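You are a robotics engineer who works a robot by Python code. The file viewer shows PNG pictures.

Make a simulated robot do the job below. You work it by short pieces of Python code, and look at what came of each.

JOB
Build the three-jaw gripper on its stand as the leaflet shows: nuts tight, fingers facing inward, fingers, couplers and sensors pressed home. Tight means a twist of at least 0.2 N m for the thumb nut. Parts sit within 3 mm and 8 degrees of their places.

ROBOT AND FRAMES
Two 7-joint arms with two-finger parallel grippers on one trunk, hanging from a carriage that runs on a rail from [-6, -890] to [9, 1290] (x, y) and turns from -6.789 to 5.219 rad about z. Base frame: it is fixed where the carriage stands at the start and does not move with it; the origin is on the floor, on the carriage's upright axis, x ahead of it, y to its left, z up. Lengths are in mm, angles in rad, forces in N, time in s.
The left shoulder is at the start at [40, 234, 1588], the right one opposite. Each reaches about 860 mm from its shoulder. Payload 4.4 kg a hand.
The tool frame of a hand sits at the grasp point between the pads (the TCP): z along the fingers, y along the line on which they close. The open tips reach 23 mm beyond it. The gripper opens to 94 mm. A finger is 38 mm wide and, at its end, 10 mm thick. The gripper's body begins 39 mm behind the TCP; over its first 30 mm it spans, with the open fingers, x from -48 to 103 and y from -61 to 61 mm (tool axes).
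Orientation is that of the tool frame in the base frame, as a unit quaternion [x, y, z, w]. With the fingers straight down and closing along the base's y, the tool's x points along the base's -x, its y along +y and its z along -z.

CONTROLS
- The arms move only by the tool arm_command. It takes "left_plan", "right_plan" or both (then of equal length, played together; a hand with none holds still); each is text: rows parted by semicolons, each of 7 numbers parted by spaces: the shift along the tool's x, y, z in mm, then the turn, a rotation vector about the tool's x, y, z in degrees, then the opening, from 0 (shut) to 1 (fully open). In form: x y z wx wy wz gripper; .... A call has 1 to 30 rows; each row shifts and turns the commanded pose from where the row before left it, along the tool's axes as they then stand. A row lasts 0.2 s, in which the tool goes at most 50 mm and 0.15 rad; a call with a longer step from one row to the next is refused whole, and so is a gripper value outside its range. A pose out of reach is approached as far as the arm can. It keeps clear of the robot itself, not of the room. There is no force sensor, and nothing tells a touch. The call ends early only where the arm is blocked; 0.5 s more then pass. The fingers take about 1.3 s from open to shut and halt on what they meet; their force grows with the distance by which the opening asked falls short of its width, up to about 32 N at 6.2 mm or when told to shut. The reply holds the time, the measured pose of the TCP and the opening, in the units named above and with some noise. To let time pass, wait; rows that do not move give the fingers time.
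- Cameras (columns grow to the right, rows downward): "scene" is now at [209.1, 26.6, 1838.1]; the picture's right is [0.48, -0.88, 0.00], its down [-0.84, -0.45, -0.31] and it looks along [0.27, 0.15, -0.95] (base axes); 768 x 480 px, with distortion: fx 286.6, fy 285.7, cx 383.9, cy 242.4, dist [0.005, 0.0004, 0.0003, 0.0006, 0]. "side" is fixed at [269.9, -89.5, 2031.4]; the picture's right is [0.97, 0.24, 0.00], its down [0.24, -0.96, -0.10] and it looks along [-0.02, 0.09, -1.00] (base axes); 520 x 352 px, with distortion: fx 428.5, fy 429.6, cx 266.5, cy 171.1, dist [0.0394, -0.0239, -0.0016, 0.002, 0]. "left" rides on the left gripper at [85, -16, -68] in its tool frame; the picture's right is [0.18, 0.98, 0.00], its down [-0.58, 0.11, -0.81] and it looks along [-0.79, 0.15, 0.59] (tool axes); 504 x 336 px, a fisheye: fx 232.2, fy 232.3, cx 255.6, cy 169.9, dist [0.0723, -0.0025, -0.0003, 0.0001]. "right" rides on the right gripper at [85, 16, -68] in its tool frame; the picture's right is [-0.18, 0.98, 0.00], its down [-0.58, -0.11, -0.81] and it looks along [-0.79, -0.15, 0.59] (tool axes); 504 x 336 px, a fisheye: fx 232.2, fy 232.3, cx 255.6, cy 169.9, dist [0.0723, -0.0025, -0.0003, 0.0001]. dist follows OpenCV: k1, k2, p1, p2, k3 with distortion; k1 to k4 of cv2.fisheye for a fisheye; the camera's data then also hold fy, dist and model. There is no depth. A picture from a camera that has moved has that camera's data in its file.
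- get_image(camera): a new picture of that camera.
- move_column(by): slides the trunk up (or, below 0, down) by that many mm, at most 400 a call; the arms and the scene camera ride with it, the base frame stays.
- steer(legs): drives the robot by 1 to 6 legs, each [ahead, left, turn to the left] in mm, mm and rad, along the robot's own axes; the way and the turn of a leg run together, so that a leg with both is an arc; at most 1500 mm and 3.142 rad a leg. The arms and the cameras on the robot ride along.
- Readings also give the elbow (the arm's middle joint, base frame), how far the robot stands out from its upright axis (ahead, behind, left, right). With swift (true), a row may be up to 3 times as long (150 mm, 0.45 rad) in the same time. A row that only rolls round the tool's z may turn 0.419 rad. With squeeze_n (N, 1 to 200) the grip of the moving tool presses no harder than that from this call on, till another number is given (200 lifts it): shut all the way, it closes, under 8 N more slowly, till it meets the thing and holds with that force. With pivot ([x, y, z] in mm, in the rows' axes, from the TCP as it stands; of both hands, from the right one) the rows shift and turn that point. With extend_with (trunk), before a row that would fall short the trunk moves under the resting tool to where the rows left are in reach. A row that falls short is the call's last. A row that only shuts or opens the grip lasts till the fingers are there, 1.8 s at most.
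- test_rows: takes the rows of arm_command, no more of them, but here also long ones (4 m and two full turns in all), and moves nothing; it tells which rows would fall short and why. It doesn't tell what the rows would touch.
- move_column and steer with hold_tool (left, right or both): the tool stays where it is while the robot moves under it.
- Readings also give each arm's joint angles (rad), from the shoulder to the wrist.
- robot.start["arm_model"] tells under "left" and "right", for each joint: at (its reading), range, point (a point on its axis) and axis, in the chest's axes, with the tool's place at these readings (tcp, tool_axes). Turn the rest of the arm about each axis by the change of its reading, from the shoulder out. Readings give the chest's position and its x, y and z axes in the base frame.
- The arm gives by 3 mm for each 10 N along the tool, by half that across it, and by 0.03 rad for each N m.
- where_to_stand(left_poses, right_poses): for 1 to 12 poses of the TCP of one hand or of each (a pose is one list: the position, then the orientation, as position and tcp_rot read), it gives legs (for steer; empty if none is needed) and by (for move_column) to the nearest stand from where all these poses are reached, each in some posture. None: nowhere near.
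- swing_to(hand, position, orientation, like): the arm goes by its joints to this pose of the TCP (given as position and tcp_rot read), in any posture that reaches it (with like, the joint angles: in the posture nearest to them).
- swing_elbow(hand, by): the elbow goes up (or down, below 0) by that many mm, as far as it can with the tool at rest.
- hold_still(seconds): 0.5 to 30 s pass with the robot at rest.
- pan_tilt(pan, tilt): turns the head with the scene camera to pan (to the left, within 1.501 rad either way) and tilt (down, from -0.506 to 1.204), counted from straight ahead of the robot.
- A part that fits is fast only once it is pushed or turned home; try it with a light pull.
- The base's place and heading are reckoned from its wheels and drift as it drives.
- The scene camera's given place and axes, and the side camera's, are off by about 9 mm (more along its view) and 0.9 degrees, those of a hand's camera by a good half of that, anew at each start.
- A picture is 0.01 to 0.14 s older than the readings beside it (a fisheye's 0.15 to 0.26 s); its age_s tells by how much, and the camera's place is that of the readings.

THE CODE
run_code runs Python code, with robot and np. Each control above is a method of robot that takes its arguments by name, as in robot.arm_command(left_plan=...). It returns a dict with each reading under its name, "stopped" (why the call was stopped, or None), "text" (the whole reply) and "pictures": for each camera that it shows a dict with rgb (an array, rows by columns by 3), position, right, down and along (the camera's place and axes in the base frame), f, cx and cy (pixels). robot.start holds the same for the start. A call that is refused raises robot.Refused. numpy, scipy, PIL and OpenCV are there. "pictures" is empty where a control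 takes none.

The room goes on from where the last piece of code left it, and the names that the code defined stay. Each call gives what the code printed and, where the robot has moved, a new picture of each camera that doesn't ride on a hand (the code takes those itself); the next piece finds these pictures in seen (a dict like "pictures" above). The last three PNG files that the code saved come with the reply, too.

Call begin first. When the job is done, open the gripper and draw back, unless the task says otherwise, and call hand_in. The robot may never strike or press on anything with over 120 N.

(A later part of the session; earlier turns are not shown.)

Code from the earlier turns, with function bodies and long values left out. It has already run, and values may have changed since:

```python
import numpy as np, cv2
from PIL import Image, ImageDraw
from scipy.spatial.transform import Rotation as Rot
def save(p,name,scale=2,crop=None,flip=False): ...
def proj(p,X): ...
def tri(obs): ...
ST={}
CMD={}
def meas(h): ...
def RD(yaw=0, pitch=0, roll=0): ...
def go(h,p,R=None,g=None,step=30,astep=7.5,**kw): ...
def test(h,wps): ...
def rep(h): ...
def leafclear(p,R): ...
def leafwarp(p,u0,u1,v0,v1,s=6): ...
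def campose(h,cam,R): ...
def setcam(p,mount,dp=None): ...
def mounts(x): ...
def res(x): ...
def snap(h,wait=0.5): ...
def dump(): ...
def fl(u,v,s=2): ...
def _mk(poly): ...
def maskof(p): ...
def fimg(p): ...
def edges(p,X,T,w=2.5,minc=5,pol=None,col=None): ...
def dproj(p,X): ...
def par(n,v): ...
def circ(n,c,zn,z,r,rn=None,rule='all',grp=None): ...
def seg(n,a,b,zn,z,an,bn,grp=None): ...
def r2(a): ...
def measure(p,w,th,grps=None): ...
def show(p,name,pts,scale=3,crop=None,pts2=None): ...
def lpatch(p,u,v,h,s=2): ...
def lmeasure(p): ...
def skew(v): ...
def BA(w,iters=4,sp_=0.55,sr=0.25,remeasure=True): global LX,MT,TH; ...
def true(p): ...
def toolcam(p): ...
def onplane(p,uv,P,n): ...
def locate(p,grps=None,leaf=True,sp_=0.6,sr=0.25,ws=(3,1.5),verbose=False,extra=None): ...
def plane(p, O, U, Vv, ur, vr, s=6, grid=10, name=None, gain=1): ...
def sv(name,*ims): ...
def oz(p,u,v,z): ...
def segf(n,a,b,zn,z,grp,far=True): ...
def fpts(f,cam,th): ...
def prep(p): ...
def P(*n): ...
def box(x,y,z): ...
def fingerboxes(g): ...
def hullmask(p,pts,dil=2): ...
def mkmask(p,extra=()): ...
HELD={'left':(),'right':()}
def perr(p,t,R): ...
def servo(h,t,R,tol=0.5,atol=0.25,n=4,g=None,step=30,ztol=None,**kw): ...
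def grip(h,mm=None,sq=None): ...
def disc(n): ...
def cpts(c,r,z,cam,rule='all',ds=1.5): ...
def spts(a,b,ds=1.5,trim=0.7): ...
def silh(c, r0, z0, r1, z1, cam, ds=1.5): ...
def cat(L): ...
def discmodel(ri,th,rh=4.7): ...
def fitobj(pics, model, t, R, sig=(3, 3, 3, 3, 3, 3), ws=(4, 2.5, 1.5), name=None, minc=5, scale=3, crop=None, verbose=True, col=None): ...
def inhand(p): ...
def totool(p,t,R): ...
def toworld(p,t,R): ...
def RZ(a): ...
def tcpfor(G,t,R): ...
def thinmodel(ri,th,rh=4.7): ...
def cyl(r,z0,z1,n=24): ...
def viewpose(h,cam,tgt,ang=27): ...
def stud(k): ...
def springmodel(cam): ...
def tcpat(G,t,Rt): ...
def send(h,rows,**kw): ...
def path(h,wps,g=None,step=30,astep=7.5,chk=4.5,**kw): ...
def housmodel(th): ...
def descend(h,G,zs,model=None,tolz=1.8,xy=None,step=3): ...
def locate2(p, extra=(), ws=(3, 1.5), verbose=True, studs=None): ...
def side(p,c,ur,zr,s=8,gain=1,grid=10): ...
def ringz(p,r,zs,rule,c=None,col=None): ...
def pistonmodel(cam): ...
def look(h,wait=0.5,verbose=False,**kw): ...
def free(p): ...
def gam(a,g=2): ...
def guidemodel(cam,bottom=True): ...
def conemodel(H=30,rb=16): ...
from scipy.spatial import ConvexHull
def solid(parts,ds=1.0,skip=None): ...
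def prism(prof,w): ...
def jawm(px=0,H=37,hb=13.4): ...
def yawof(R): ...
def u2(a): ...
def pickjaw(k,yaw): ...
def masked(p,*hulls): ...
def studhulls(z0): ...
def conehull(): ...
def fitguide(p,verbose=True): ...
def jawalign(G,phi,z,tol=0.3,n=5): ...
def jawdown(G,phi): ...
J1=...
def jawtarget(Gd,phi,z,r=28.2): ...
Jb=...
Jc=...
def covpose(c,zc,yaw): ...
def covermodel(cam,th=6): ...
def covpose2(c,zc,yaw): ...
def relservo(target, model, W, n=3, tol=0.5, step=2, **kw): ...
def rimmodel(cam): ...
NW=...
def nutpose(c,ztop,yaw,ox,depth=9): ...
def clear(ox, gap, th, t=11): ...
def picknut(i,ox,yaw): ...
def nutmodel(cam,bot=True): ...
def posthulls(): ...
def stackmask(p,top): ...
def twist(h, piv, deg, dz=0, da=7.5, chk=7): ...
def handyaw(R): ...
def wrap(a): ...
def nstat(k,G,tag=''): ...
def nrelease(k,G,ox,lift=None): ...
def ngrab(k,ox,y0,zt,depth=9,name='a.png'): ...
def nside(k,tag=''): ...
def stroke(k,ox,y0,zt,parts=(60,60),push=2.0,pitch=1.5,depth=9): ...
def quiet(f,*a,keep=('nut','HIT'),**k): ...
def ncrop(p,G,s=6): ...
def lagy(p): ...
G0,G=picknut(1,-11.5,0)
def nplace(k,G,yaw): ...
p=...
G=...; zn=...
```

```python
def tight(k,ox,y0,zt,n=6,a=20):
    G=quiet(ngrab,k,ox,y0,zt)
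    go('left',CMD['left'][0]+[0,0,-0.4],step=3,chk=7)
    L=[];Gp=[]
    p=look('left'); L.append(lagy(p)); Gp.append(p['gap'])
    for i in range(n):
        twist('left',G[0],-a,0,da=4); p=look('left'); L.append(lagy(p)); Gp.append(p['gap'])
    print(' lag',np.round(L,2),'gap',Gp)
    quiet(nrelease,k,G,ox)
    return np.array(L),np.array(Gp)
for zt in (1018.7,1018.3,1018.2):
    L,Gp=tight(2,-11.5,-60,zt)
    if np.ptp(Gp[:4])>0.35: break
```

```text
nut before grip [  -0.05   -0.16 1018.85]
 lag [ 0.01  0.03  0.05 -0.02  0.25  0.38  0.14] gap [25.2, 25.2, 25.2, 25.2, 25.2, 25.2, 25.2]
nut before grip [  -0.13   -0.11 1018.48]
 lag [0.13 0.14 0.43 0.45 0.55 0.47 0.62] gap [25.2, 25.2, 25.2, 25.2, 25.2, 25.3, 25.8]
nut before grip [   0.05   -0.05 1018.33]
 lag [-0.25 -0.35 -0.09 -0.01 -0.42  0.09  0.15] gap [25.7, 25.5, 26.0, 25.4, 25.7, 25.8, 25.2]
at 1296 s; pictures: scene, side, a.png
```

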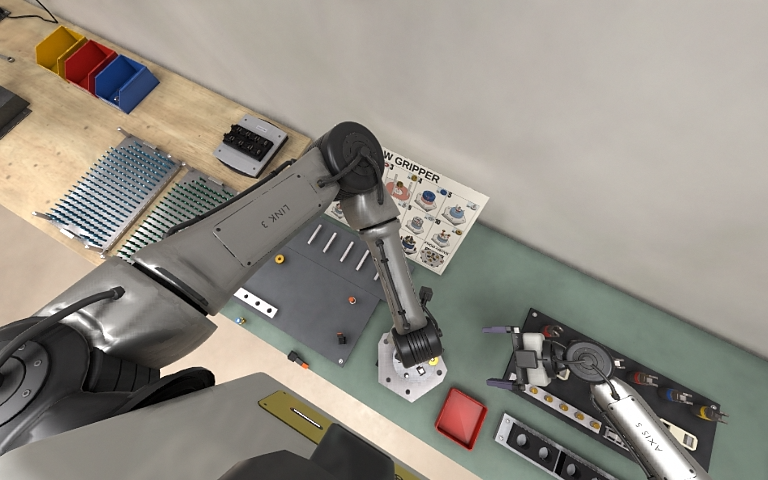

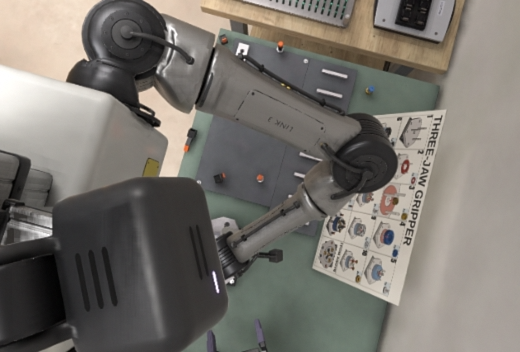

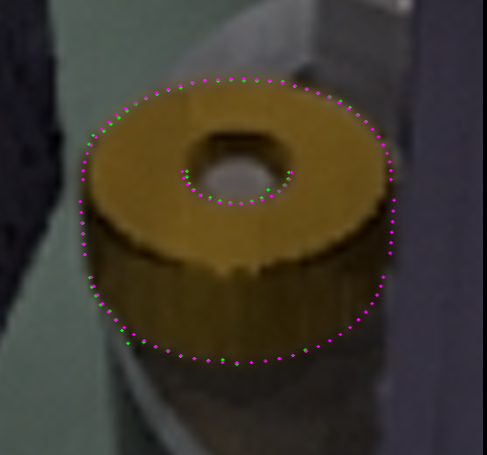

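```python
go('left',CMD['left'][0]+[0,0,35],step=10)
path('left',[(np.r_[200,-100,1075.],RD(-120)),(np.r_[220,100,1060.],RD(-40)),(nutpose(NW[2][0][:2],904.1,0,-11.5)[0]+[0,0,120],RD(0))])
G0,G=picknut(2,-11.5,0)
print(G0[0],G[0])
G,p=nplace(0,G,58)
save(p,'b.png',flip=True)
```

```text
Traceback (most recent call last):
  File "code119", line 3, in <module>
    path('left',[(np.r_[200,-100,1075.],RD(-120)),(np.r_[220,100,1060.],RD(-40)),(nutpose(NW[2][0][:2],904.1,0,-11.5)[0]+[0,0,120],RD(0))])
    ~~~~^^^^^^^^^^^^^^^^^^^^^^^^^^^^^^^^^^^^^^^^^^^^^^^^^^^^^^^^^^^^^^^^^^^^^^^^^^^^^^^^^^^^^^^^^^^^^^^^^^^^^^^^^^^^^^^^^^^^^^^^^^^^^^^^^^^
  File "code48", line 20, in path
    if chk and (np.abs(e).max()>chk or a>2): raise RuntimeError('off by %s, %.1f deg\n%s'%(e,a,r['text']))
                                             ^^^^^^^^^^^^^^^^^^^^^^^^^^^^^^^^^^^^^^^^^^^^^^^^^^^^^^^^^^^^^
RuntimeError: off by [5.27 0.32 0.3 ], 0.4 deg
time: 1302.8
left_position: [231.3, 243.9, 1037.1]
left_tcp_rot: [0.002, 1.0, 0.002, -0.002]
left_finger_gap: 32.5
left_joint angles: [0.881, 1.431, -1.894, 2.152, 0.784, -0.862, 1.042]
left_elbow: [94.9, 432.5, 1429.4]
right_position: [277.1, -376.5, 1075.8]
right_tcp_rot: [0.759, -0.458, -0.396, -0.239]
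right_finger_gap: 94.2
right_joint angles: [0.38, 1.037, -1.087, 1.941, -1.257, 1.063, 1.503]
right_elbow: [131.8, -710.9, 1295.2]
left joints allow a turn about the tool's z of: [4.189, -1.92]
trunk travel left (down, up): [-625.0, 145.0]
robot x, y, heading: [0.4, -168.9, 0.001]
stands out: [399.0, 94.0, 674.0, 622.0]
chest position: [-1.1, -169.8, 1487.6]
chest axes: [[1.0, -0.0018, 0.0], [0.0018, 1.0, -0.0001], [0.0, 0.0001, 1.0]]
head pan, tilt: [0.496, 1.253]
at 1303 s; pictures: scene, side
```

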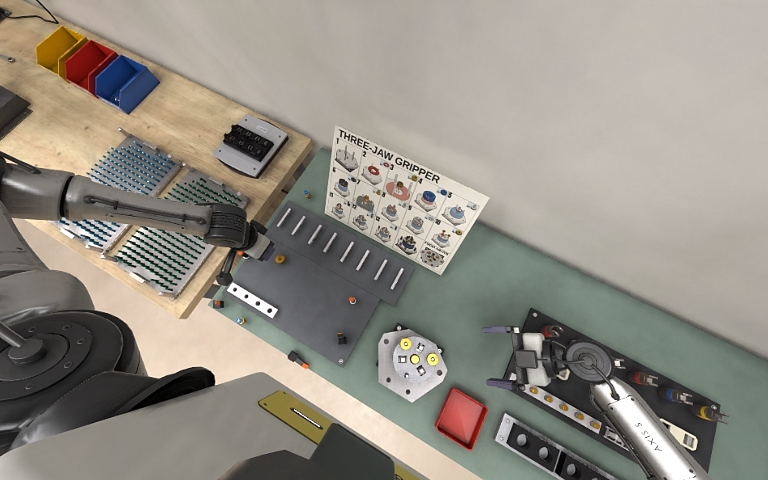

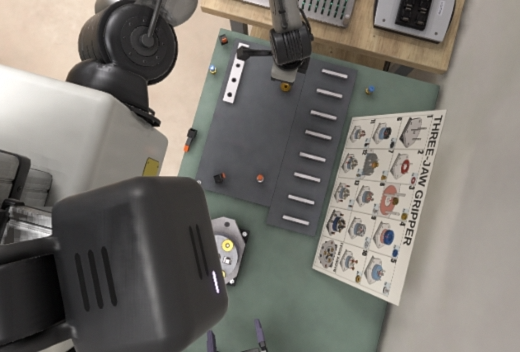

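```python
p=look('left'); print(p['t'],meas('left')[0],CMD['left'][0])
CMD['left']=(p['t'].copy(),CMD['left'][1])
G0,G=picknut(2,-11.5,0)
print(G0[0],G[0])
G,p=nplace(0,G,58)
save(p,'b.png',flip=True)
```

```text
[ 230.82  243.12 1037.1 ] [ 231.3  244.3 1037.1] [ 226.03  243.58 1036.8 ]
 servo left err [-0.65 -0.39  0.01] rot [ 0.31  0.18 -0.38] sd [0.6  0.44 0.45]
 servo left err [ 0.3  -0.31  0.95] rot [-0.17 -0.08  0.12] sd [0.6  0.44 0.45]
fit t [238.34 242.9  904.2 ] drot [ 0. -0. -0.] n 63 med 0.17 sd [0.18 0.08 0.15] [0.01 0.01 0.01]
 servo left err [-0.98  0.28  0.96] rot [-0.07 -0.08  0.11] sd [0.6  0.47 0.41]
 servo left err [ 1.33 -0.42  0.71] rot [-0.23 -0.1   0.22] sd [0.6  0.47 0.4 ]
fit t [-10.21  -0.16  12.77] drot [ 0. -0.  0.] n 81 med 0.20 sd [0.29 0.08 0.23] [0.01 0.01 0.01]
gap 25.9
fit t [-9.72  0.22 12.55] drot [-0.08 -0.12  0.  ] n 52 med 0.15 sd [0.27 0.13 0.25] [0.45 0.39 0.01]
[-10.21  -0.16  12.77] [-9.72  0.22 12.55]
 servo left err [-0.22  0.48 -0.6 ] rot [-0.13 -0.36 -0.01] sd [0.1  0.13 0.14]
 servo left err [0.31 0.26 0.15] rot [0.15 0.32 0.01] sd [0.1  0.13 0.14]
 servo left err [0.1  0.29 0.13] rot [0.14 0.33 0.  ] sd [0.1  0.13 0.14]
fit t [-9.61  0.27 12.54] drot [ 0.01  0.1  -0.  ] n 50 med 0.12 sd [0.22 0.12 0.21] [0.29 0.27 0.01]
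aim 1035 obj [  -0.19    0.13 1034.41] [ 0.64  0.13 57.78] lag -0.44
aim 1032 obj [  -0.12    0.07 1031.85] [ 0.62  0.18 57.78] lag -0.59
aim 1029.5 obj [  -0.03    0.02 1029.72] [ 0.69  0.13 57.79] lag -0.38
aim 1027 obj [  -0.2     0.22 1027.62] [ 0.63  0.2  57.77] lag 0.25
aim 1025 obj [   0.27   -0.03 1024.64] [ 0.7   0.1  57.81] lag -0.13
aim 1023.3 obj [   0.26    0.23 1023.08] [ 0.78  0.01 57.83] lag -0.37
aim 1022 obj [   0.25    0.24 1023.09] [ 0.77  0.03 57.83] lag 0.73
at 1328 s; pictures: scene, side, a.png, b.png
```

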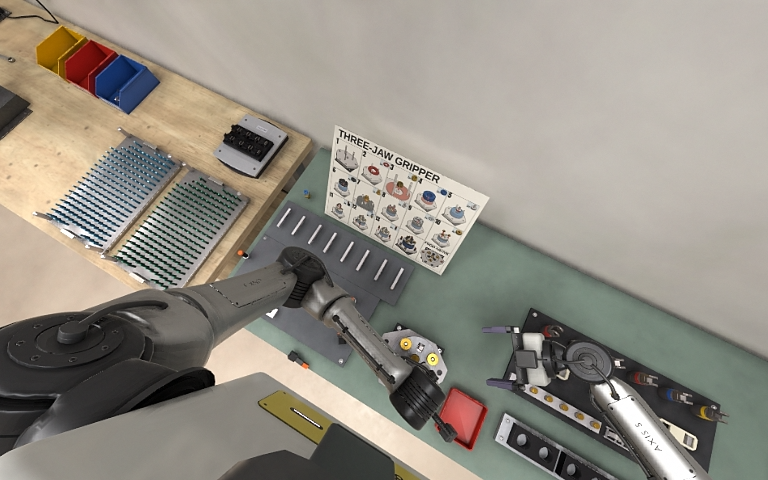

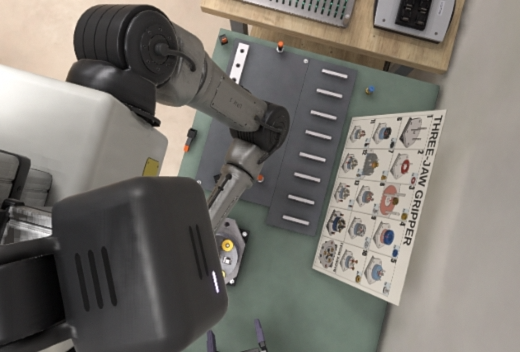

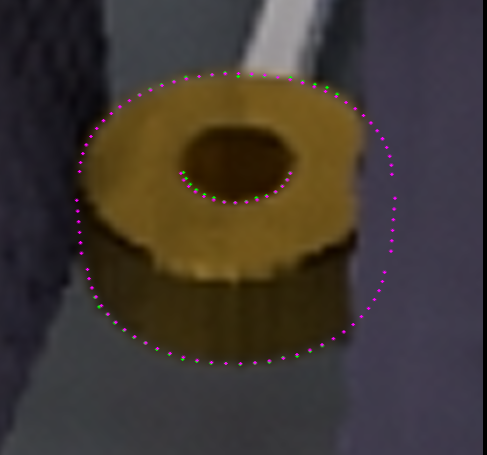

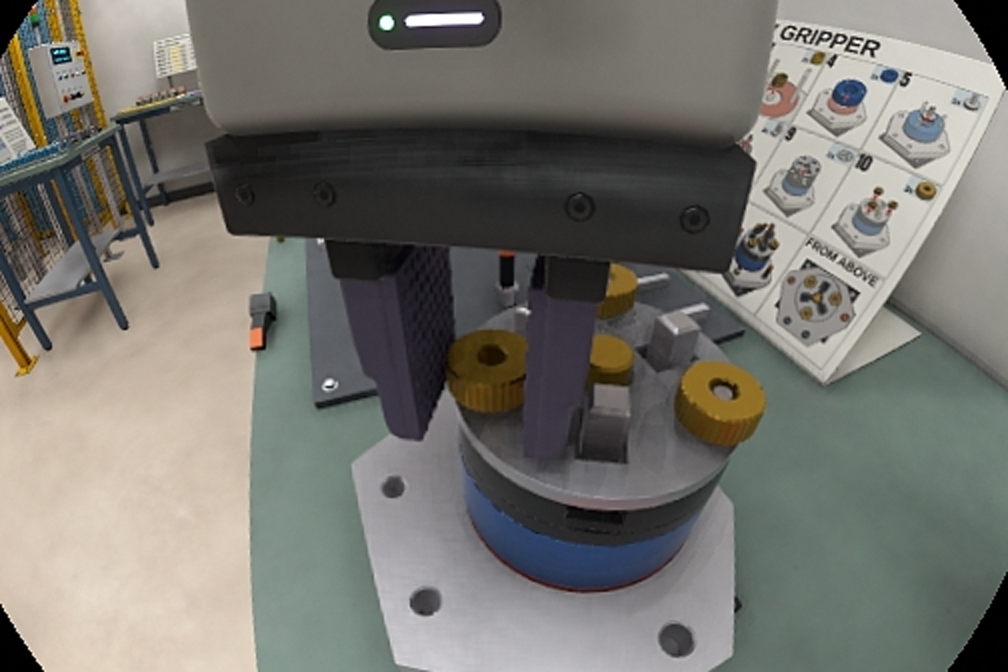

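```python
print([round(float(clear(9.6,26,th)),1) for th in range(0,71,10)])
go('left',CMD['left'][0]+[0,0,-1.6],step=3,chk=7)
nstat(0,G)
for a in (38,38,38):
    twist('left',G[0],-a,-1.25*a/360); p,tw,cw=nstat(0,G)
quiet(nrelease,0,G,-11.5); zn=1022.9
for i in range(4):
    G,z0,hit=quiet(stroke,0,-11.5,60,zn,pitch=1.25)
    if hit: print('HIT'); break
    quiet(nrelease,0,G,-11.5); zn=0.5*(zn+z0)-0.41
```

```text
[8.9, 6.3, 4.6, 3.6, 3.7, 4.9, 5.2, 2.2]
 yaw 58.0 lagyaw 0.04 nut [   0.24    0.29 1023.1 ] cmd-true [-0.34 -0.86 -2.35] gap 25.9
 yaw 20.0 lagyaw -0.02 nut [   0.34   -0.07 1022.77] cmd-true [-0.44 -0.51 -2.15] gap 25.9
 yaw -18.0 lagyaw -0.04 nut [   0.35   -0.23 1022.6 ] cmd-true [-0.44 -0.35 -2.11] gap 25.9
 yaw -55.8 lagyaw 0.17 nut [   0.52   -0.41 1022.29] cmd-true [-0.62 -0.17 -1.93] gap 25.9
nut before grip [   0.06   -0.01 1023.08]
 yaw -0.3 lagyaw -0.26 nut [   0.06    0.03 1022.55] cmd-true [-0.31  0.07 -1.73] gap 25.6
 yaw -60.1 lagyaw -0.11 nut [   0.38   -0.11 1022.09] cmd-true [-0.62  0.2  -1.48] gap 25.6
nut before grip [   0.13    0.06 1022.68]
 yaw 0.1 lagyaw 0.13 nut [   0.      0.01 1022.04] cmd-true [-0.4  -0.22 -1.59] gap 25.5
 yaw -60.0 lagyaw -0.00 nut [   0.31    0.01 1021.52] cmd-true [-0.71 -0.22 -1.28] gap 25.5
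nut before grip [   0.09   -0.08 1022.41]
 yaw -0.1 lagyaw -0.12 nut [   0.03    0.04 1021.69] cmd-true [-0.34 -0.23 -1.54] gap 25.5
 yaw -59.9 lagyaw 0.09 nut [   0.28   -0.08 1021.45] cmd-true [-0.58 -0.11 -1.51] gap 25.5
nut before grip [   0.12    0.01 1021.78]
 yaw -0.0 lagyaw -0.04 nut [   0.1     0.06 1021.44] cmd-true [-0.35 -0.04 -1.86] gap 25.5
 yaw -60.1 lagyaw -0.07 nut [   0.31   -0.07 1020.96] cmd-true [-0.56  0.09 -1.58] gap 25.5
at 1414 s; pictures: scene, side, a.png
```

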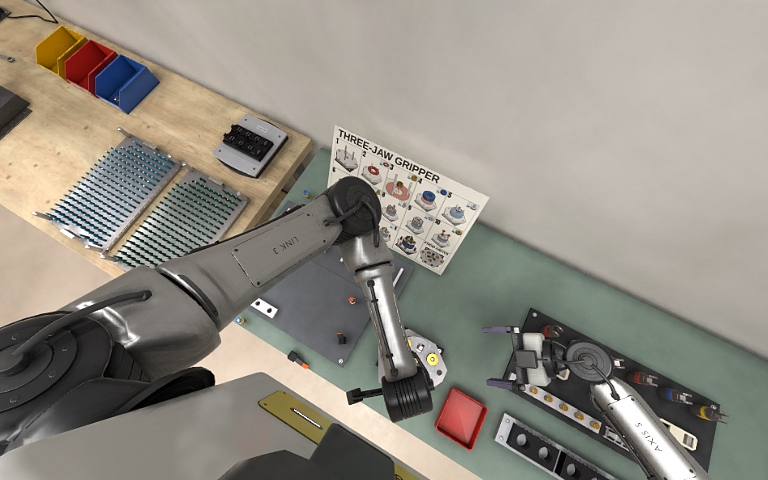

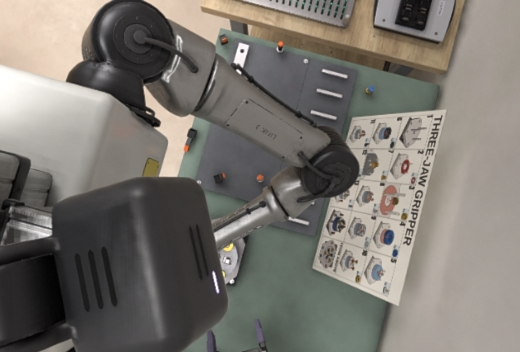

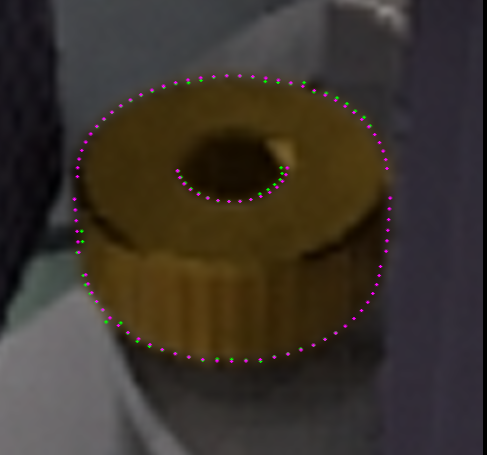

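```python
for i in range(6):
    G,z0,hit=quiet(stroke,0,-11.5,60,zn,pitch=1.25,parts=(120,))
    if hit: print('HIT'); break
    quiet(nrelease,0,G,-11.5); zn=0.5*(zn+z0)-0.41
for zt in (1018.8,1018.4,1018.2,1018.2):
    L,Gp=tight(0,-11.5,60,zt)
    if np.ptp(Gp[:4])>0.35: break
```

```text
nut before grip [   0.12   -0.04 1021.56]
 yaw -60.2 lagyaw -0.24 nut [   0.2    -0.16 1020.5 ] cmd-true [-0.6  -0.21 -1.5 ] gap 25.2
nut before grip [   0.15   -0.03 1021.01]
 yaw -59.9 lagyaw 0.07 nut [   0.33   -0.01 1020.09] cmd-true [-0.35  0.42 -1.46] gap 25.3
nut before grip [   0.08   -0.09 1020.88]
 yaw -59.9 lagyaw 0.06 nut [   0.23   -0.08 1019.82] cmd-true [-0.05  0.8  -1.48] gap 25.3
nut before grip [  -0.04   -0.12 1020.39]
 yaw -60.2 lagyaw -0.18 nut [   0.21    0.01 1019.33] cmd-true [-0.77 -0.57 -1.54] gap 25.3
nut before grip [   0.03   -0.09 1019.95]
 yaw -59.5 lagyaw 0.51 nut [   0.21   -0.14 1018.95] cmd-true [-0.36  0.24 -1.4 ] gap 25.3
nut before grip [   0.08   -0.15 1019.53]
 yaw -60.5 lagyaw -0.52 nut [   0.3     0.02 1018.48] cmd-true [-0.64 -0.1  -1.39] gap 25.2
nut before grip [   0.17    0.05 1019.14]
 lag [ 0.19  0.18  0.05  0.36 -0.05 -0.08  0.14] gap [25.6, 25.6, 25.6, 25.6, 25.6, 25.6, 25.6]
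nut before grip [   0.11   -0.02 1018.6 ]
 lag [0.14 0.36 0.14 0.17 0.49 0.53 0.82] gap [25.6, 25.6, 25.6, 25.6, 25.7, 25.7, 25.4]
nut before grip [  -0.03    0.01 1018.56]
 lag [0.17 0.25 0.08 0.52 0.1  0.49 0.26] gap [25.7, 25.8, 25.6, 25.3, 25.6, 25.6, 25.1]
at 1595 s; pictures: scene, side, a.png
```

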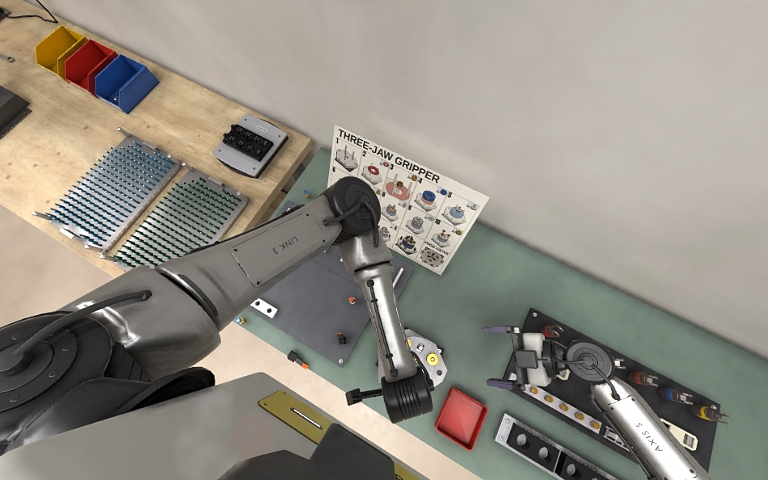

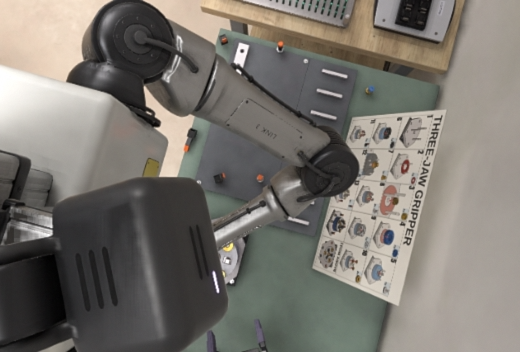

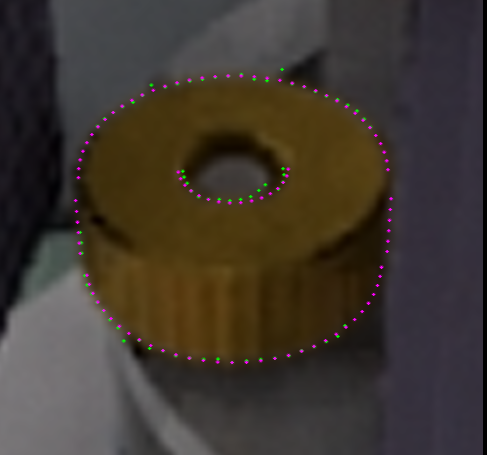

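```python
def hop(k,ox,y):
    go('left',np.r_[CMD['left'][0][:2],1062],step=10)
    T=nutpose(stud(k),1018.2,y,ox)
    go('left',np.r_[T[0][:2],1062],T[1])
    servo('left',np.r_[T[0][:2],1048],T[1],n=1,step=6)
L,Gp=tight(0,-11.5,60,1018.3,n=12,a=5)
quiet(hop,1,11.5,0)
L,Gp=tight(1,11.5,0,1018.2,n=12,a=5)
quiet(hop,2,-11.5,-60)
L,Gp=tight(2,-11.5,-60,1018.2,n=12,a=5)
```

```text
nut before grip [   0.06    0.07 1018.43]
 lag [0.22 0.8  0.74 0.58 0.43 0.36 0.42 0.3  0.61 0.51 0.53 0.49 0.38] gap [25.2, 25.4, 25.7, 26.0, 25.8, 25.7, 25.3, 25.2, 25.4, 25.9, 25.8, 26.0, 25.6]
nut before grip [  -0.11   -0.03 1018.06]
 lag [-0.17  0.16  0.61  0.7   0.52  0.55  0.35  0.37  0.58  0.49  0.49  0.43  0.25] gap [25.7, 25.3, 25.7, 25.7, 25.8, 25.8, 25.6, 25.1, 25.2, 25.8, 25.7, 25.8, 25.7]
nut before grip [  -0.08   -0.12 1018.3 ]
 lag [ 0.3   0.63  0.64  0.38  0.4   0.6   0.43  0.57  0.32  0.58  0.25  0.26 -0.05] gap [25.1, 25.4, 25.6, 25.7, 25.7, 25.5, 25.4, 25.3, 25.7, 25.9, 25.7, 25.6, 25.6]
at 1682 s; pictures: scene, side, a.png
```

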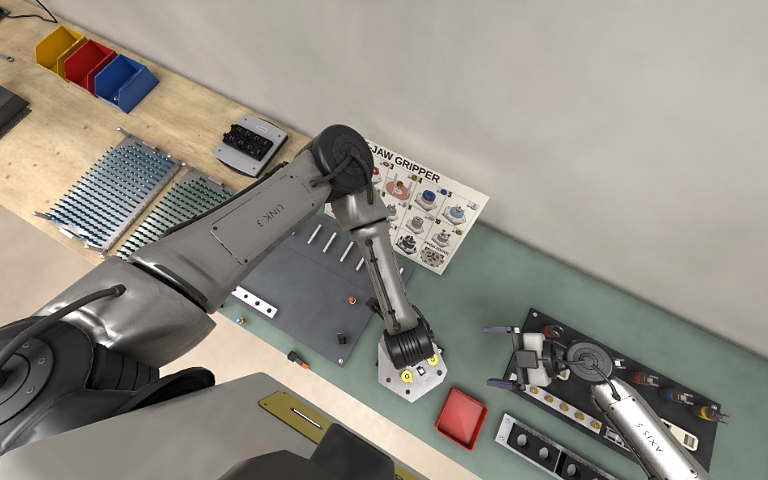

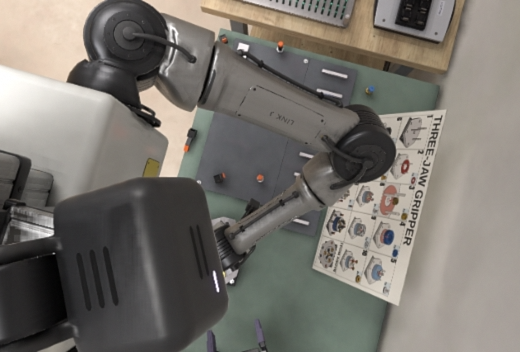

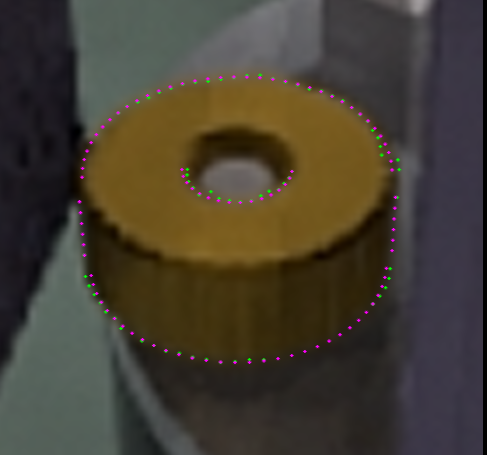

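```python
go('left',np.r_[CMD['left'][0][:2],1065],step=10)
go('left',np.r_[150,-90,1055],RD(-120),g=1)
FA=[]
for y in (-120,-60,0,60):
    p=quiet(servo,'left',np.r_[np.array([125,-40])-u2(y)[:2]*5,985],RD(y),n=1); FA.append(p); print(p['t'],p['sd'][:3])
def pcrop(p,X,hw=50,hh=55,s=5,g=1.8):
    u=proj(p,np.array([X],float))[0].astype(int)
    a=np.pad(p['rgb'],((100,100),(100,100),(0,0)))[u[1]+100-hh:u[1]+100+hh,u[0]+100-hw:u[0]+100+hw][::-1,::-1]
    return np.array(Image.fromarray(np.ascontiguousarray(gam(a,g))).resize((2*hw*s,2*hh*s),Image.BICUBIC))
sv('a.png',*[pcrop(p,(125,-40,920),40,55) for p in FA])
save(FA[2],'b.png',flip=True)
```

```text
[127.25 -37.49 984.49] [0.22 0.32 0.25]
[123.09 -36.84 983.21] [0.17 0.23 0.16]
[120.28 -41.26 983.57] [0.14 0.22 0.13]
[123.29 -45.94 983.52] [0.13 0.13 0.14]
at 1694 s; pictures: scene, side, a.png, b.png
```

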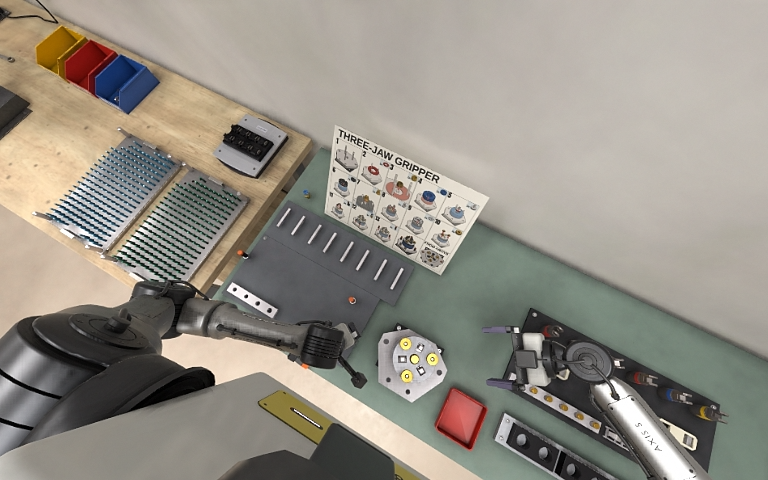

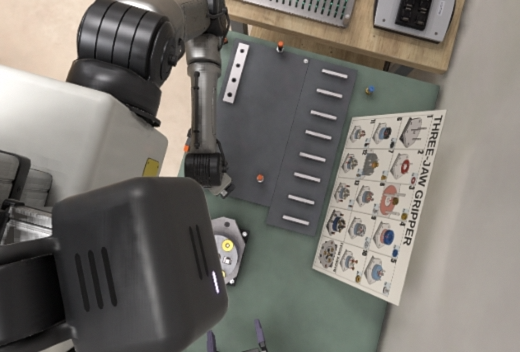

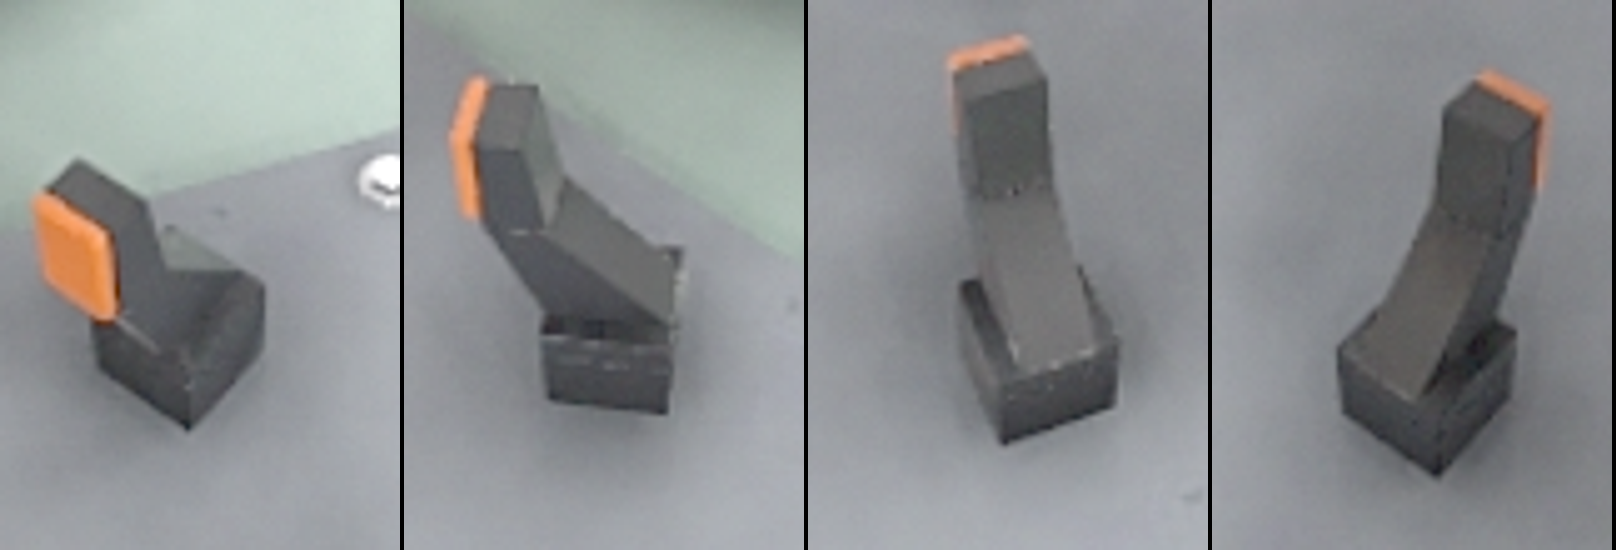

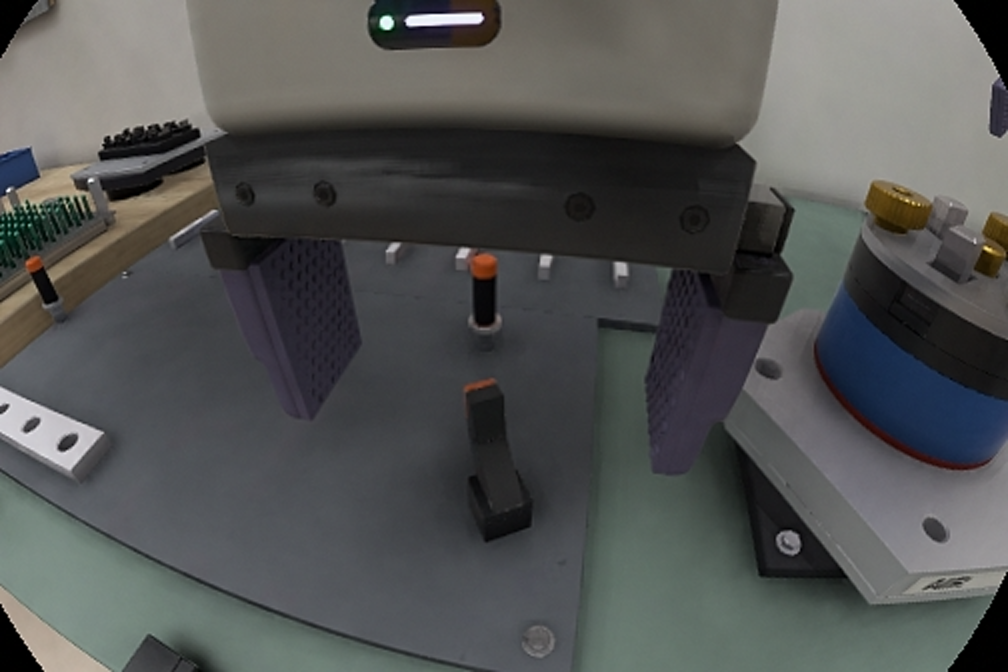

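```python
def cuv(p,X,cx,cy,hw=40,hh=55,s=5):
    u=proj(p,np.array([X],float))[0].astype(int)
    return np.array([u[0]+hw-(cx+.5)/s-.5,u[1]+hh-(cy+.5)/s-.5])
def T_(*o): 
    r=tri([(FA[i],cuv(FA[i],(125,-40,920),x-404*i,y)) for i,x,y in o]); return r
pts=dict(bBL=[(2,1004,443),(3,1343,414),(1,668,412),(0,265,338)],bBR=[(2,1116,404),(3,1437,477)],bFR=[(3,1513,378),(0,99,365)],bFL=[(1,548,401),(0,188,430)],
 tBL=[(2,1002,377),(3,1338,350),(1,672,345),(0,265,288)],tBR=[(2,1118,340),(3,1437,405),(1,685,248)],tFL=[(1,542,340),(0,190,365),(2,960,281)],
 hBL=[(3,1445,106),(1,520,149),(0,148,201),(2,970,100)],hBR=[(3,1502,140),(1,538,87),(0,79,158),(2,1047,82)],hFR=[(3,1535,115),(1,490,85),(0,45,192)],hFL=[(3,1478,82),(1,477,147)],
 kBL=[(1,545,231),(2,982,203),(3,1437,200),(0,165,270)],kBR=[(1,567,177),(2,1055,187),(3,1490,238)],
 pBL=[(0,113,320),(1,467,217)],pTR=[(0,34,197),(1,474,78),(3,1548,105)])
PT={k:T_(*v) for k,v in pts.items()}
print(PT['bBL'])
PT={k:np.array(v[0] if isinstance(v,tuple) else v) for k,v in PT.items()}
c=np.mean([PT[k] for k in('bBL','bBR','bFR','bFL')],0); d=(PT['bFL']+PT['bFR']-PT['bBL']-PT['bBR']); ya=np.degrees(np.arctan2(d[1],d[0])); print(c,ya)
for k,v in PT.items(): print(k,RZ(-ya).apply(v-np.r_[c[:2],888]))
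```

```text
(array([112.86, -42.62, 890.28]), array([0.35, 0.55, 0.52, 0.64]))
[126.65 -44.91 889.99] 33.93088542413185
bBL [-10.17   9.6    2.28]
bBR [-10.08  -9.6    1.79]
bFR [10.62 -9.03  3.75]
bFL [9.62 9.03 0.15]
tBL [-9.26  9.49 20.3 ]
tBR [-9.86 -8.59 21.81]
tFL [ 9.46  9.51 20.48]
hBL [11.35  5.44 58.02]
hBR [10.76 -5.35 58.36]
hFR [17.62 -5.51 57.84]
hFL [17.69  4.96 57.31]
kBL [ 8.76  5.17 40.31]
kBR [ 7.35 -5.31 40.44]
pBL [19.8   5.49 42.  ]
pTR [19.69 -5.92 58.45]
at 1694 s; pictures: none, as the robot has not moved
```

```python
from scipy.optimize import least_squares
FP=dict(a=9.6,b=9.5,h1=19.,w=5.5,xb0=-9.5,xf0=9.5,h2=39.,xb1=8.,xf1=17.6,h3=56.,xb2=11.,xp=20.,zp0=40.5,zp1=56.3,wp=5.8)
def fprofs(d):
    return [([(-d['a'],0),(d['a'],0),(d['a'],d['h1']),(-d['a'],d['h1'])],d['b']),
            ([(d['xb0'],d['h1']),(d['xf0'],d['h1']),(d['xf1'],d['h2']),(d['xb1'],d['h2'])],d['w']),
            ([(d['xb1'],d['h2']),(d['xf1'],d['h2']),(d['xf1'],d['h3']),(d['xb2'],d['h3'])],d['w']),
            ([(d['xf1'],d['zp0']),(d['xp'],d['zp0']),(d['xp'],d['zp1']),(d['xf1'],d['zp1'])],d['wp'])]
def fedges(d,n=10):
    X=[];T=[];f=np.linspace(.12,.88,n)[:,None]
    for k,(pr,w) in enumerate(fprofs(d)):
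        for i in range(4):
            a,b=pr[i],pr[(i+1)%4]
            E=[((a[0],-w,a[1]),(a[0],w,a[1]))]
            if not((k==1 and i==2) or (k==2 and i==0)) and not(k==3 and i in(0,2)): E+=[((a[0],s*w,a[1]),(b[0],s*w,b[1])) for s in(-1,1)]
            for A,B in E:
                A=np.array(A);B=np.array(B);X.append(A+f*(B-A));T.append(np.tile((B-A)/np.linalg.norm(B-A),(n,1)))
    return np.concatenate(X),np.concatenate(T)
def visible(parts,X,cam):
    d=cam-X;d/=np.linalg.norm(d,axis=1)[:,None];vis=np.ones(len(X),bool)
    for V in parts:
        E=np.unique(ConvexHull(np.array(V,float)).equations.round(6),axis=0)
        a=X@E[:,:3].T+E[:,3]+0.05;b=d@E[:,:3].T
        with np.errstate(divide='ignore',invalid='ignore'): t=-a/b
        lo=np.where(b<0,t,-1e9).max(1);hi=np.where(b>0,t,1e9).min(1); vis&=~(np.maximum(lo,0.0)<hi)
    return vis
def ffit(pics,FP,pose,ws=(3,2,1.5)):
    K=list(FP); x0=np.r_[pose,[FP[k] for k in K]]; x=x0.copy()
    sig=np.r_[3,3,3,3,[1.]*len(K)]
    def wp(x):
        X,T=fedges(dict(zip(K,x[4:]))); R=RZ(x[3]); return x[:3]+R.apply(X),R.apply(T),X
    for w in ws:
        X,T,XL=wp(x); parts=[prism(*q) for q in fprofs(dict(zip(K,x[4:])))]; O=[]
        for p in pics:
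            v=np.where(visible(parts,XL,RZ(-x[3]).apply(p['position']-x[:3])))[0]
            ok,e,n,g=edges(p,X[v],T[v],w,3); O.append((p,v[ok],e[ok],n[ok],v))
        def res(x):
            X=wp(x)[0]; return np.concatenate([((proj(p,X[v])-e)*n).sum(1)*2 for p,v,e,n,_ in O]+[(x-x0)/sig])
        r=least_squares(res,x,loss='cauchy',f_scale=0.7); x=r.x
    print('med',np.median(np.abs(r.fun))/2); X=wp(x)[0]; ims=[]
    for p,v,e,n,va in O:
        u=proj(p,X[va]); c=(int(u[:,0].min())-8,int(u[:,1].min())-8,int(u[:,0].max())+8,int(u[:,1].max())+8); q=dict(p); q['rgb']=gam(p['rgb'],1.8); ims.append(show(q,None,e,7,c,u))
    sv('a.png',*ims)
    return x[:4],dict(zip(K,x[4:].round(2)))
pa,FP1=ffit([free(p) for p in FA],FP,[126.65,-44.9,889.5,34.])
print(pa,{k:float(v) for k,v in FP1.items()})
```

```text
med 0.19566595277064325
[126.69 -44.85 888.78  32.73] {'a': 9.84, 'b': 9.86, 'h1': 19.32, 'w': 5.7, 'xb0': -10.12, 'xf0': 10.21, 'h2': 39.31, 'xb1': 8.03, 'xf1': 17.92, 'h3': 57.32, 'xb2': 11.19, 'xp': 20.57, 'zp0': 40.91, 'zp1': 57.36, 'wp': 4.95}
at 1694 s; pictures: a.png
```

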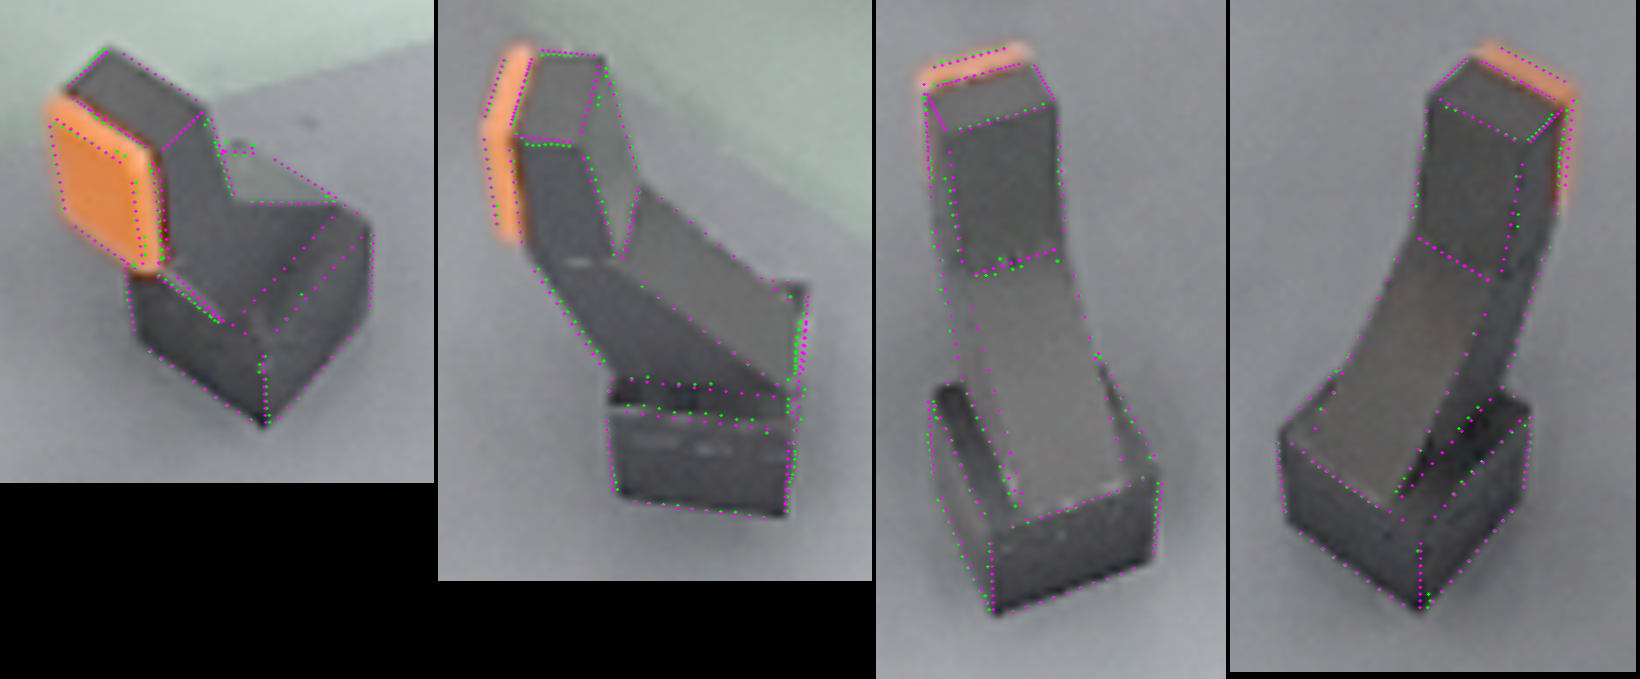

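```python
FP=dict(a=9.9,b=9.9,h1=20.,w=5.8,xb0=-9.9,xf0=9.9,h2=40.,xb1=8.,xf1=18,h3=58.,xb2=11.1,xp=21.,zp0=41.5,zp1=58,wp=5.9)
FPARTS=[np.array(prism(*q)) for q in fprofs(FP)]
fmodel=solid(FPARTS,1.0,skip=lambda X:(X[:,0]>17.9)&(X[:,2]>41))
WA=fitobj([free(p) for p in FA],fmodel,np.r_[pa[:2],888.1],RZ(pa[3]),sig=(2,2,.3,.01,.01,3),ws=(2,1.3),minc=3)
def fgrasp(W): return W[0]+W[1].apply([-1.5,0,42.7]),RD(yawof(W[1]))
T=fgrasp(WA)
go('left',T[0]+[0,0,55],T[1],g=40/94)
p=servo('left',T[0]+[0,0,45],T[1],n=2)
p=servo('left',*T,n=2,step=8)
G0=fitobj(inhand(p),fmodel,*totool(p,*WA),sig=(1,1,.4,.3,.3,1.5),ws=(2,1.3),minc=3,name='a.png',scale=6)
save(p,'b.png',flip=True)
```

```text
fit t [126.69 -44.85 888.28] drot [0.   0.   0.31] n 1146 med 0.25 sd [0.02 0.02 0.04] [0.01 0.01 0.13]
 servo left err [-0.23 -1.5  -1.48] rot [-0.03 -0.58  0.07] sd [0.12 0.11 0.13]
 servo left err [ 0.61 -0.17 -0.38] rot [0.15 0.13 0.06] sd [0.12 0.11 0.13]
 servo left err [-0.33  0.67  0.06] rot [0.08 0.16 0.08] sd [0.12 0.11 0.15]
 servo left err [ 0.11 -0.32 -0.11] rot [0.02 0.15 0.09] sd [0.11 0.11 0.14]
fit t [-1.82  0.26 42.52] drot [-0.1  -0.38  0.  ] n 307 med 0.27 sd [0.16 0.06 0.16] [0.12 0.24 0.24]
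at 1700 s; pictures: scene, side, a.png, b.png
```

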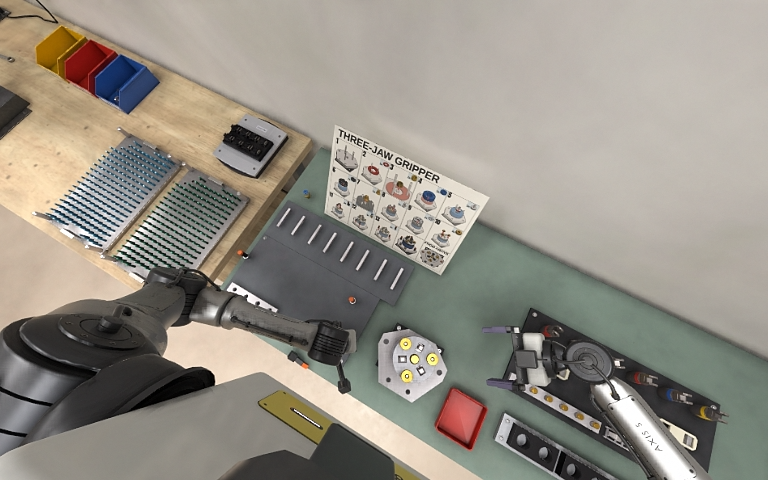

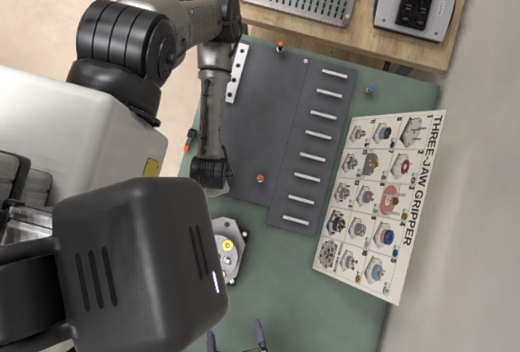

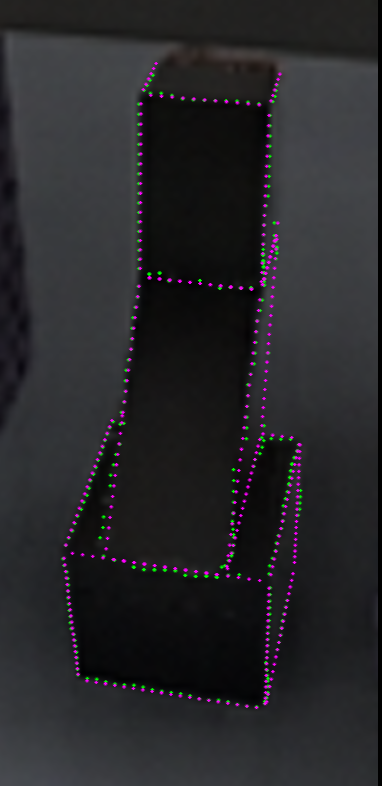

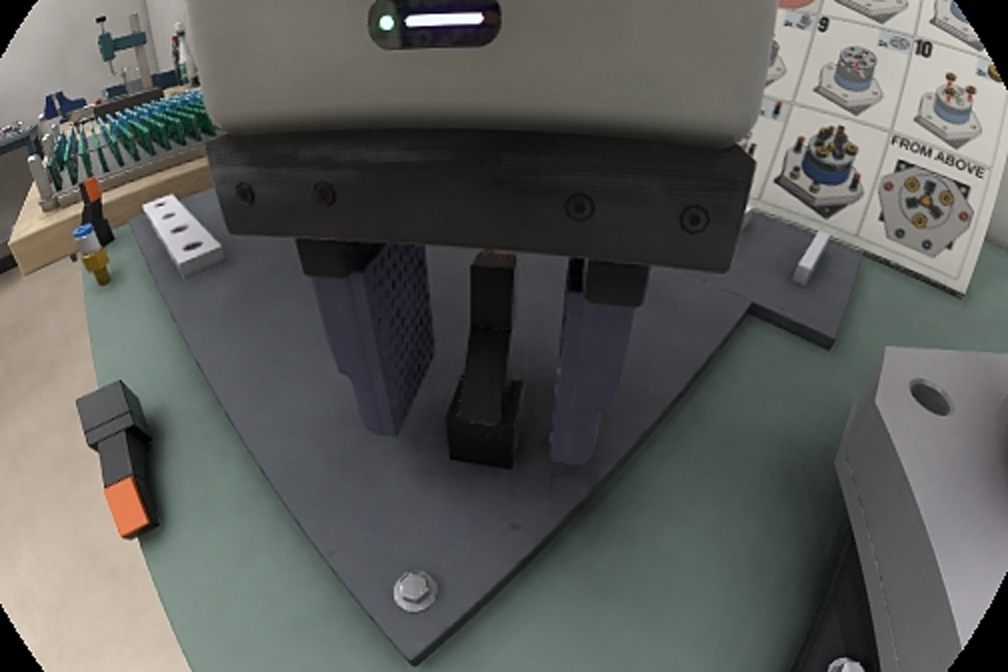

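```python
grip('left',0,200)
go('left',CMD['left'][0]+[0,0,30],step=8)
p=look('left')
Gn=(G0[0]*[1,0,1],Rot.from_euler('y',180,degrees=True))
print(G0[1].as_matrix())
G=fitobj(inhand(p),fmodel,*Gn,sig=(1,.6,.4,.3,1,.5),ws=(2,1.3),minc=3,name='a.png',scale=6)
HELD['left']=tuple(G[0]+G[1].apply(V) for V in FPARTS)
save(p,'b.png',flip=True)
print(J1,Jb,Jc)
```

```text
gap 11.6
[[-1.   -0.    0.01]
 [-0.    1.   -0.  ]
 [-0.01 -0.   -1.  ]]
fit t [-1.98 -0.1  42.5 ] drot [-0.01  0.86  0.04] n 34 med 0.10 sd [0.28 0.16 0.37] [0.29 0.47 0.44]
(array([ 212.52, -232.24,  982.02]), Rotation.from_matrix(array([[-1.  , -0.01,  0.  ],
                            [ 0.01, -1.  , -0.  ],
                            [ 0.  , -0.  ,  1.  ]]))) (array([ 169.38, -206.68,  982.04]), Rotation.from_matrix(array([[ 0.49,  0.87, -0.  ],
                            [-0.87,  0.49,  0.  ],
                            [ 0.  ,  0.  ,  1.  ]]))) (array([ 169.17, -255.01,  981.82]), Rotation.from_matrix(array([[ 0.52, -0.86, -0.  ],
                            [ 0.86,  0.52, -0.  ],
                            [ 0.  ,  0.  ,  1.  ]])))
at 1704 s; pictures: scene, side, a.png, b.png
```

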